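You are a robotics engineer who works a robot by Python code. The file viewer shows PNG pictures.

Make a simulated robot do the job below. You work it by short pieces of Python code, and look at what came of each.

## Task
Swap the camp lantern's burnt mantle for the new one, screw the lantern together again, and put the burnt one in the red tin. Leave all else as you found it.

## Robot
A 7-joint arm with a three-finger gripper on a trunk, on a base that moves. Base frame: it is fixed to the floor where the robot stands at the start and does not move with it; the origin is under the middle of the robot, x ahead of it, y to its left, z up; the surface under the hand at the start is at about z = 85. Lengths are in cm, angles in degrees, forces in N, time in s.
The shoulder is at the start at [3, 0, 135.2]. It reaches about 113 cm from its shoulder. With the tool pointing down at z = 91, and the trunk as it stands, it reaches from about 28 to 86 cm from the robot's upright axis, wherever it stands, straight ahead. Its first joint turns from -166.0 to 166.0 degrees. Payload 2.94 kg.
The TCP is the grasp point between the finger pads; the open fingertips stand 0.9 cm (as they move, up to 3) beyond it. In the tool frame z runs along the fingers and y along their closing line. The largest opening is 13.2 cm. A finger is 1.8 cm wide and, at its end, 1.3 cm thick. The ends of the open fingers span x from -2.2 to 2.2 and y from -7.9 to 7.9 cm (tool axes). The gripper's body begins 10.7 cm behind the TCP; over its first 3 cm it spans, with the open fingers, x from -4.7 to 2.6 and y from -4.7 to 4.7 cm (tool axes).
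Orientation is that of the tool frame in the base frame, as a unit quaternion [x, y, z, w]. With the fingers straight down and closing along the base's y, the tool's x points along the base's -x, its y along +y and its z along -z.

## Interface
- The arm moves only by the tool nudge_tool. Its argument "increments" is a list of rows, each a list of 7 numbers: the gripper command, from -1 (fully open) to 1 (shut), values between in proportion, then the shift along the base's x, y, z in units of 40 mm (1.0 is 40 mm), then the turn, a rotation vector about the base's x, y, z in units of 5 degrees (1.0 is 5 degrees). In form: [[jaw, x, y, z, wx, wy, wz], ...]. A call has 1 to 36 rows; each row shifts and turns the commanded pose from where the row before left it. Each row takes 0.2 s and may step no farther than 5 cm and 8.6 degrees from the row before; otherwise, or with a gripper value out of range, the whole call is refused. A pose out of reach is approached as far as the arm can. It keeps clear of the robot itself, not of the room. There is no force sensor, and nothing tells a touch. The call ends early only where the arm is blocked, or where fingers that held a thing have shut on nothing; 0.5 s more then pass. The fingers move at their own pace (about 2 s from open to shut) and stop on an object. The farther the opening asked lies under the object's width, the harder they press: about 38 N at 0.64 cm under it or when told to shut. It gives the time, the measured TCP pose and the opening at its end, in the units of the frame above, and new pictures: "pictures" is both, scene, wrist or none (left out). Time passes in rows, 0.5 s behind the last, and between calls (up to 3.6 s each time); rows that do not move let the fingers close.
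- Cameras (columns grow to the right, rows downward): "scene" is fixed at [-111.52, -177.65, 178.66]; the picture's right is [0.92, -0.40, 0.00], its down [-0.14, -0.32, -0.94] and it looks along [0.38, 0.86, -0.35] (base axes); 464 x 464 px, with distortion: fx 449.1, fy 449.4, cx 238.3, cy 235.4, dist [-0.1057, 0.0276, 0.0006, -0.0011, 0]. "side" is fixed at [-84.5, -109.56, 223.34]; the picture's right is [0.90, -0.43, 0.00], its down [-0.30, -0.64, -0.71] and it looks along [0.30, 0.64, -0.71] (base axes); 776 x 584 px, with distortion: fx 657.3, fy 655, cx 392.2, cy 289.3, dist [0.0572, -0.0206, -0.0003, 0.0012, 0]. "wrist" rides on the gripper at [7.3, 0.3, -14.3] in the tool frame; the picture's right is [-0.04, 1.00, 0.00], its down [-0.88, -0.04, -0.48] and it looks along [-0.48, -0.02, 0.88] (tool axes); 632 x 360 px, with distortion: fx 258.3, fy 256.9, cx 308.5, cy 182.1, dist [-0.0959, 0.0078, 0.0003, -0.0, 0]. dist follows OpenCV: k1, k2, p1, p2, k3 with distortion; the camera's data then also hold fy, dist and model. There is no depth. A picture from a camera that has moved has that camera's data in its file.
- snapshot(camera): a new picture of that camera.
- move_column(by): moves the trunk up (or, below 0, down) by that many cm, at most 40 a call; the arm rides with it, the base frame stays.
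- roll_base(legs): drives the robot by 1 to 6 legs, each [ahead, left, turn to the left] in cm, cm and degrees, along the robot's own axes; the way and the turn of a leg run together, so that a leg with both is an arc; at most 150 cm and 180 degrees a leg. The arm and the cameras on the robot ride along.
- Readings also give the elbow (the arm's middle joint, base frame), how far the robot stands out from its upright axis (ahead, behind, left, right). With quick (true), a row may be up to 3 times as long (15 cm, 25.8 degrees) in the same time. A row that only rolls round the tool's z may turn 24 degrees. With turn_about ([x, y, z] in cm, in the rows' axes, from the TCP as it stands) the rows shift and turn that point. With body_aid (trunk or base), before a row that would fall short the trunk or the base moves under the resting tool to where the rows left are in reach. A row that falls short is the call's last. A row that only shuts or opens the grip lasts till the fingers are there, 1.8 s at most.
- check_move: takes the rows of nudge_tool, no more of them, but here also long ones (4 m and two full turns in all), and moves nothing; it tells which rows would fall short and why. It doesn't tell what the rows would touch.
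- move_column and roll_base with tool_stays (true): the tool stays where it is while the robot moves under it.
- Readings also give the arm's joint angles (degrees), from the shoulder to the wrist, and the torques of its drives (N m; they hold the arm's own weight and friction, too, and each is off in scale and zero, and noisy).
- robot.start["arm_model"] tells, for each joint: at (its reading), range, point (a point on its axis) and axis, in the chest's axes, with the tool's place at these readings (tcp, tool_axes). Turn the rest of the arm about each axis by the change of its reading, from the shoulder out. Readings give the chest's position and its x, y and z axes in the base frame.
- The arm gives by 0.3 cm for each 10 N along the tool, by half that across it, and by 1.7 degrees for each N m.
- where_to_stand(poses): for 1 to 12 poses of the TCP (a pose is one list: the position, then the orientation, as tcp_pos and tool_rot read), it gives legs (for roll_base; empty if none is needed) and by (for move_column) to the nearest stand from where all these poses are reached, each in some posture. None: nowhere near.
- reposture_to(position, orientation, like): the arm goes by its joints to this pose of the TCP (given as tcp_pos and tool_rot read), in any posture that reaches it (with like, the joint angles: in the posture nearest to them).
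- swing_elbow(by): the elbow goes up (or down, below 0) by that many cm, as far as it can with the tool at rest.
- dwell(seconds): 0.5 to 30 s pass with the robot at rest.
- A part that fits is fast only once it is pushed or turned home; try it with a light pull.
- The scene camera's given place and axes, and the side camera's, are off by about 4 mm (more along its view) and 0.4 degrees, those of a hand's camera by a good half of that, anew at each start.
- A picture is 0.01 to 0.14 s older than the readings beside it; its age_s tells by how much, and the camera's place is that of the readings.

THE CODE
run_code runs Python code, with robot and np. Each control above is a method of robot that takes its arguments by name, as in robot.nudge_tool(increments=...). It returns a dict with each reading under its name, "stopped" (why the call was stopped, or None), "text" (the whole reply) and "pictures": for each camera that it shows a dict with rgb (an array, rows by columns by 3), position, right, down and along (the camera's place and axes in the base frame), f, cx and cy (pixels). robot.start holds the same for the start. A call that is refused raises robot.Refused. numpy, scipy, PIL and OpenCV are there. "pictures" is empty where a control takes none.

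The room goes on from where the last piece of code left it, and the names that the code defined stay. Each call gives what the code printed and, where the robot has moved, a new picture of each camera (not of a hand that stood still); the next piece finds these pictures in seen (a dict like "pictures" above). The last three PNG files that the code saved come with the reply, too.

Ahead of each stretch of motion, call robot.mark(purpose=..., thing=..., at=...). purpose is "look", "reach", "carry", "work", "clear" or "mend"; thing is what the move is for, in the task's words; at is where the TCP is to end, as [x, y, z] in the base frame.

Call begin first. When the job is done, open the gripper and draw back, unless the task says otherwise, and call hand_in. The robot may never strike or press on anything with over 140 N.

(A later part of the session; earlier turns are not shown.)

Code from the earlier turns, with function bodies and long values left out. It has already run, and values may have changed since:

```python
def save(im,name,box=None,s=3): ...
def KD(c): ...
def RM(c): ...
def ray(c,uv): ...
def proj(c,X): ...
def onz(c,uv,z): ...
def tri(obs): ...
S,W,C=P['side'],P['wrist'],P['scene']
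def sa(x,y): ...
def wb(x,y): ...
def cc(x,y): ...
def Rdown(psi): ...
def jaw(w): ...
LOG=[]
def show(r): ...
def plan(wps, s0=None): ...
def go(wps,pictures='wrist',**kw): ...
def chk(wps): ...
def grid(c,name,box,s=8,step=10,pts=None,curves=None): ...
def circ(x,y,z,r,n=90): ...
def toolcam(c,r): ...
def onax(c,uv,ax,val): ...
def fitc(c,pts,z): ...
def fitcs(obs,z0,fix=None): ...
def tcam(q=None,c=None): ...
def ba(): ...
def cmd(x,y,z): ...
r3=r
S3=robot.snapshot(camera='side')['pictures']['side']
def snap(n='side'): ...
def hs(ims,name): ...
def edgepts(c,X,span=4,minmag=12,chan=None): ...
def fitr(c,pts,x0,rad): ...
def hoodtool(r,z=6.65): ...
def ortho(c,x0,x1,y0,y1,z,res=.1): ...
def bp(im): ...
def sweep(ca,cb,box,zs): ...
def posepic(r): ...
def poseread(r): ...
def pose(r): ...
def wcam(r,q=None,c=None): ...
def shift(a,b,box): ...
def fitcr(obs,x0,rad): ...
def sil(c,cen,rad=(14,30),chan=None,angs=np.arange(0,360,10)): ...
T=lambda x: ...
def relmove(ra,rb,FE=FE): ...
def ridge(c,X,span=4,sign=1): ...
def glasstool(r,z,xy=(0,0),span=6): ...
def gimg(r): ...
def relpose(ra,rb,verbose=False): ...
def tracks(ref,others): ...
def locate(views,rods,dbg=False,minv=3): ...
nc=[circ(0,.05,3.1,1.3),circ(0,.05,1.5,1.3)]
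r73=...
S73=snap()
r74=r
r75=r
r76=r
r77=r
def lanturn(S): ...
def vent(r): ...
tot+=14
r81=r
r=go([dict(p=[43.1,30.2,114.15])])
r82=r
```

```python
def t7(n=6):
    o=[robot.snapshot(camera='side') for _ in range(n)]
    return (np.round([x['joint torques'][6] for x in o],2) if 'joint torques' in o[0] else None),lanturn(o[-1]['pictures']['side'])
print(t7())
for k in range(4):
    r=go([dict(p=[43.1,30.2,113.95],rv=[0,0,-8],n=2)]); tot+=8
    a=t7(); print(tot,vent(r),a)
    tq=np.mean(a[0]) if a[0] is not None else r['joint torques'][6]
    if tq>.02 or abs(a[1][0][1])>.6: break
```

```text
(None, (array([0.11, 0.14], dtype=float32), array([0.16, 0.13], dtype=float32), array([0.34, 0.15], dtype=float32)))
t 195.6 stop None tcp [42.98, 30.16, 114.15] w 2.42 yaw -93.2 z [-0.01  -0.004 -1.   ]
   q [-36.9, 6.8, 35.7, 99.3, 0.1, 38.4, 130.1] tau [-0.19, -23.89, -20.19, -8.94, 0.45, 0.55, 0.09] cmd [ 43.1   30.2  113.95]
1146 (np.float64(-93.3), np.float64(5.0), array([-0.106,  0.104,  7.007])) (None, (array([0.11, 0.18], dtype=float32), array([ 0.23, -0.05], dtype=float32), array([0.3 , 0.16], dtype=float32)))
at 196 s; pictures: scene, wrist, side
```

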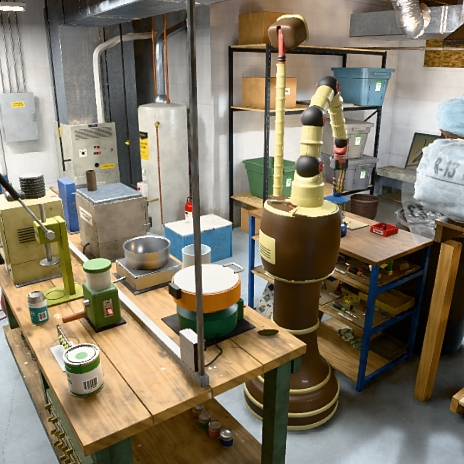

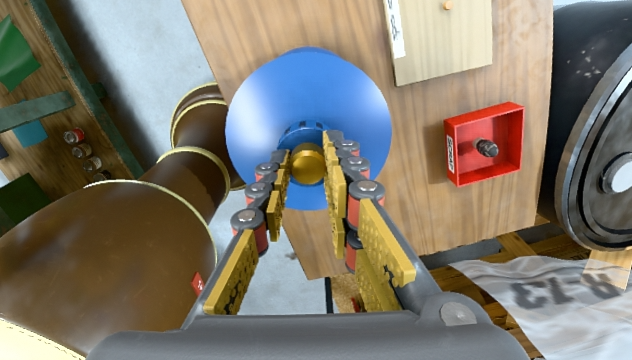

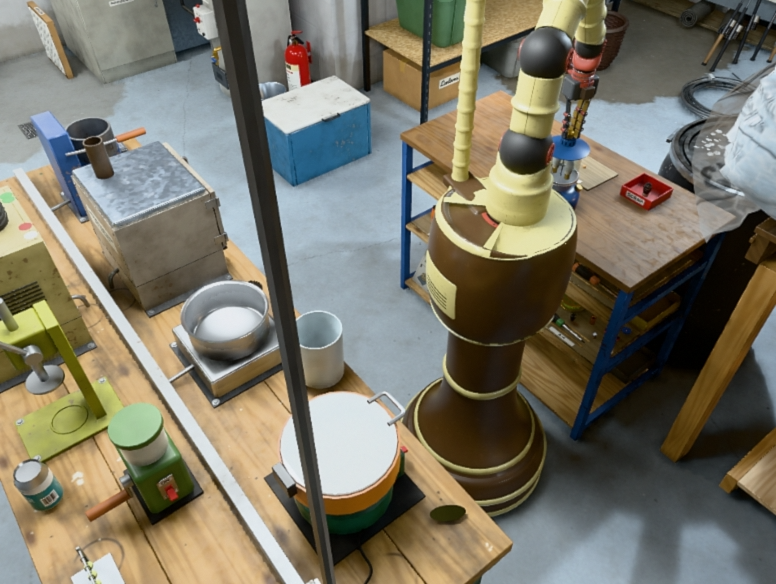

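```python
robot.mark(purpose='clear',thing="lantern",at=[56,27,124])
r=go([dict(w=4.4)]); r83=r; print(vent(r))
r=go([dict(p=[43.1,30.2,119],n=2,w=5.5),dict(p=[47,29.3,122.5],w=9),dict(p=[56,27,124],w=13.2)]); r84=r
SE=snap();CE=snap('scene')
hs([grid(S,None,(535,115,680,220),5),grid(SE,None,(535,115,680,220),5)],'a.png')
hs([grid(S,None,(548,122,595,165),9),grid(SE,None,(548,122,595,165),9),grid(C,None,(320,183,352,215),12),grid(CE,None,(320,183,352,215),12)],'b.png')
print(shift(S,SE,(562,126,577,138)),shift(C,CE,(331,186,342,194)),shift(S,SE,(578,140,592,156)))
save(r['pictures']['wrist']['rgb'],'c.png',None,2)
```

```text
t 196.6 stop None tcp [43.08, 30.14, 114.0] w 4.46 yaw -94.1 z [-0.004 -0.004 -1.   ]
   q [-36.9, 6.8, 35.8, 99.4, -0.1, 38.0, 131.1] tau [-0.67, -23.13, -21.81, -9.92, 0.05, -0.1, -0.09] cmd [ 43.1   30.2  113.95]
(np.float64(-94.1), np.float64(4.9), array([-0.03 ,  0.107,  6.935]))
t 199.2 stop None tcp [56.01, 26.97, 123.82] w 13.21 yaw -94.2 z [-0.    -0.003 -1.   ]
   q [-26.9, 13.1, 26.6, 85.6, -0.3, 54.4, 121.3] tau [-0.78, -27.16, -23.01, -13.02, -0.03, -0.16, -0.14] cmd [ 56.  27. 124.]
(array([0.56, 0.64], dtype=float32), 0.996) (array([0.16, 0.13], dtype=float32), 0.944) (array([0.13, 0.12], dtype=float32), 0.935)
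at 199 s; pictures: scene, wrist, side, a.png, b.png, c.png
```

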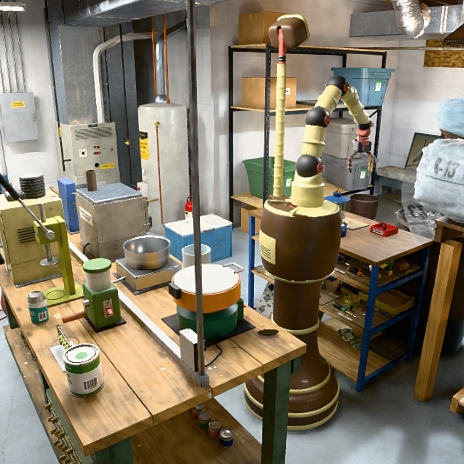

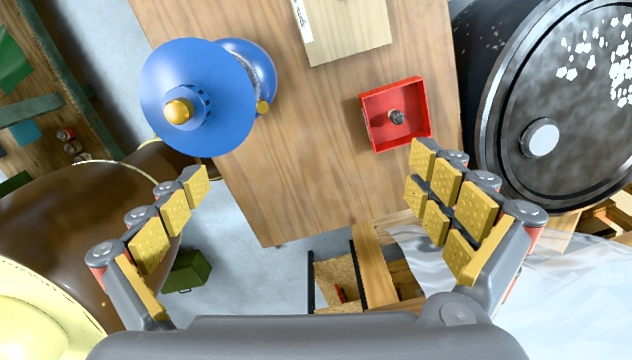

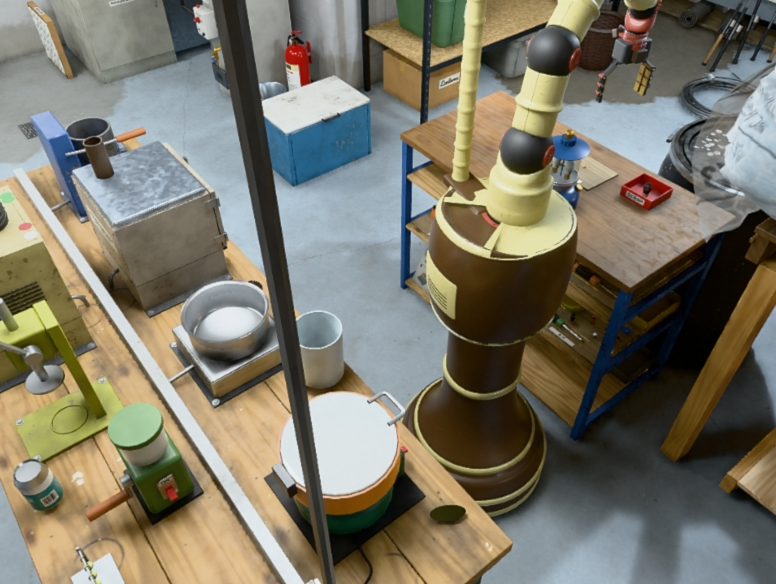

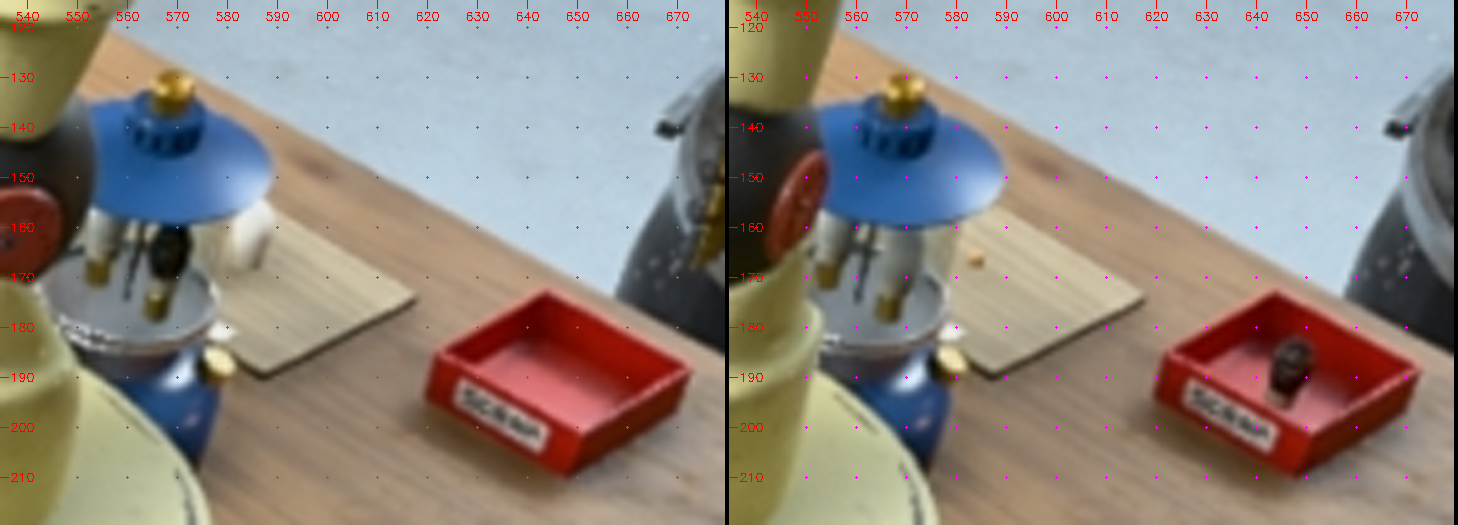

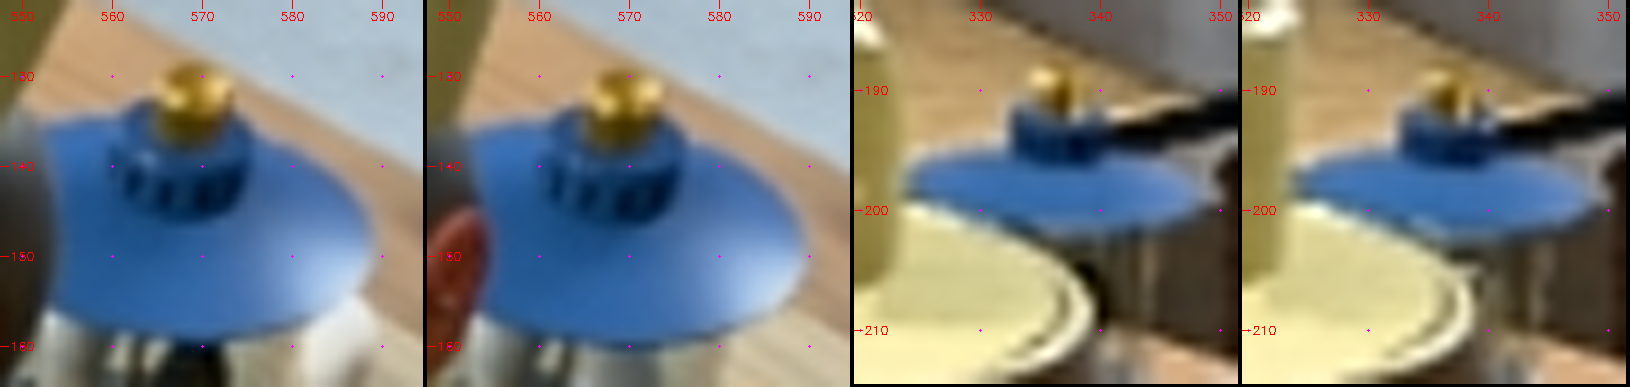

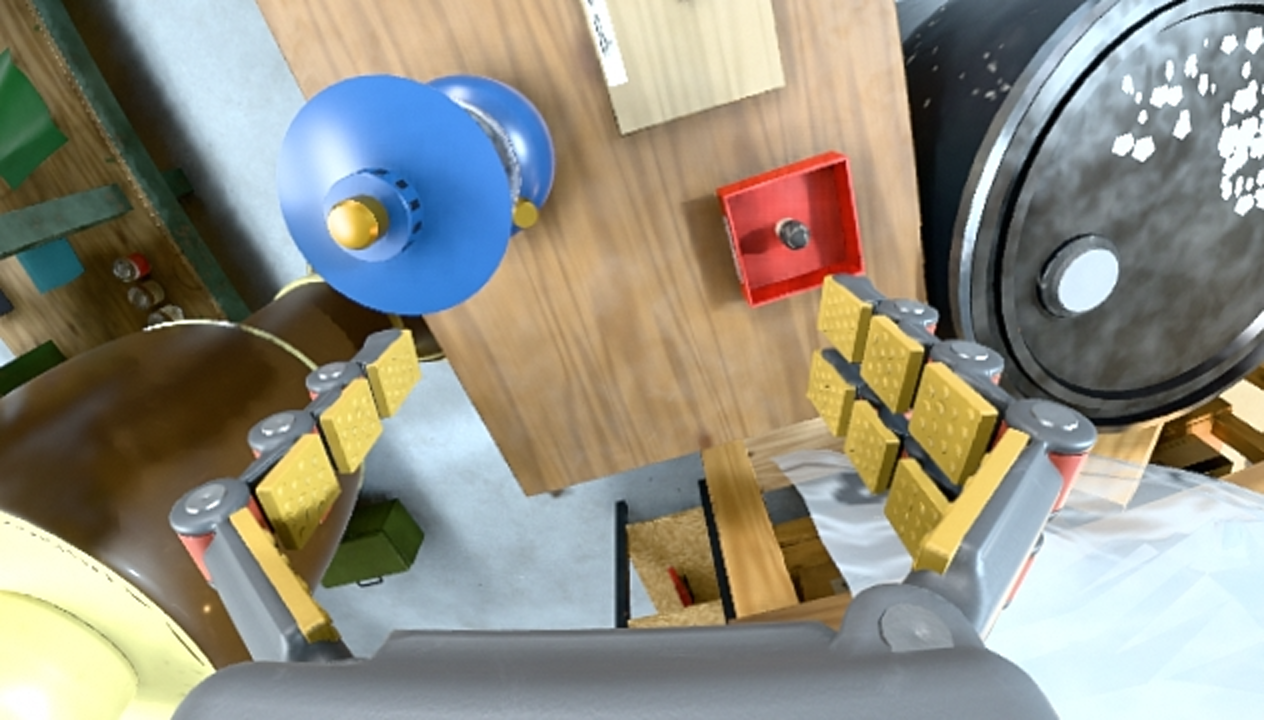

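Request:
hand_in()

```text
Handed in.
```

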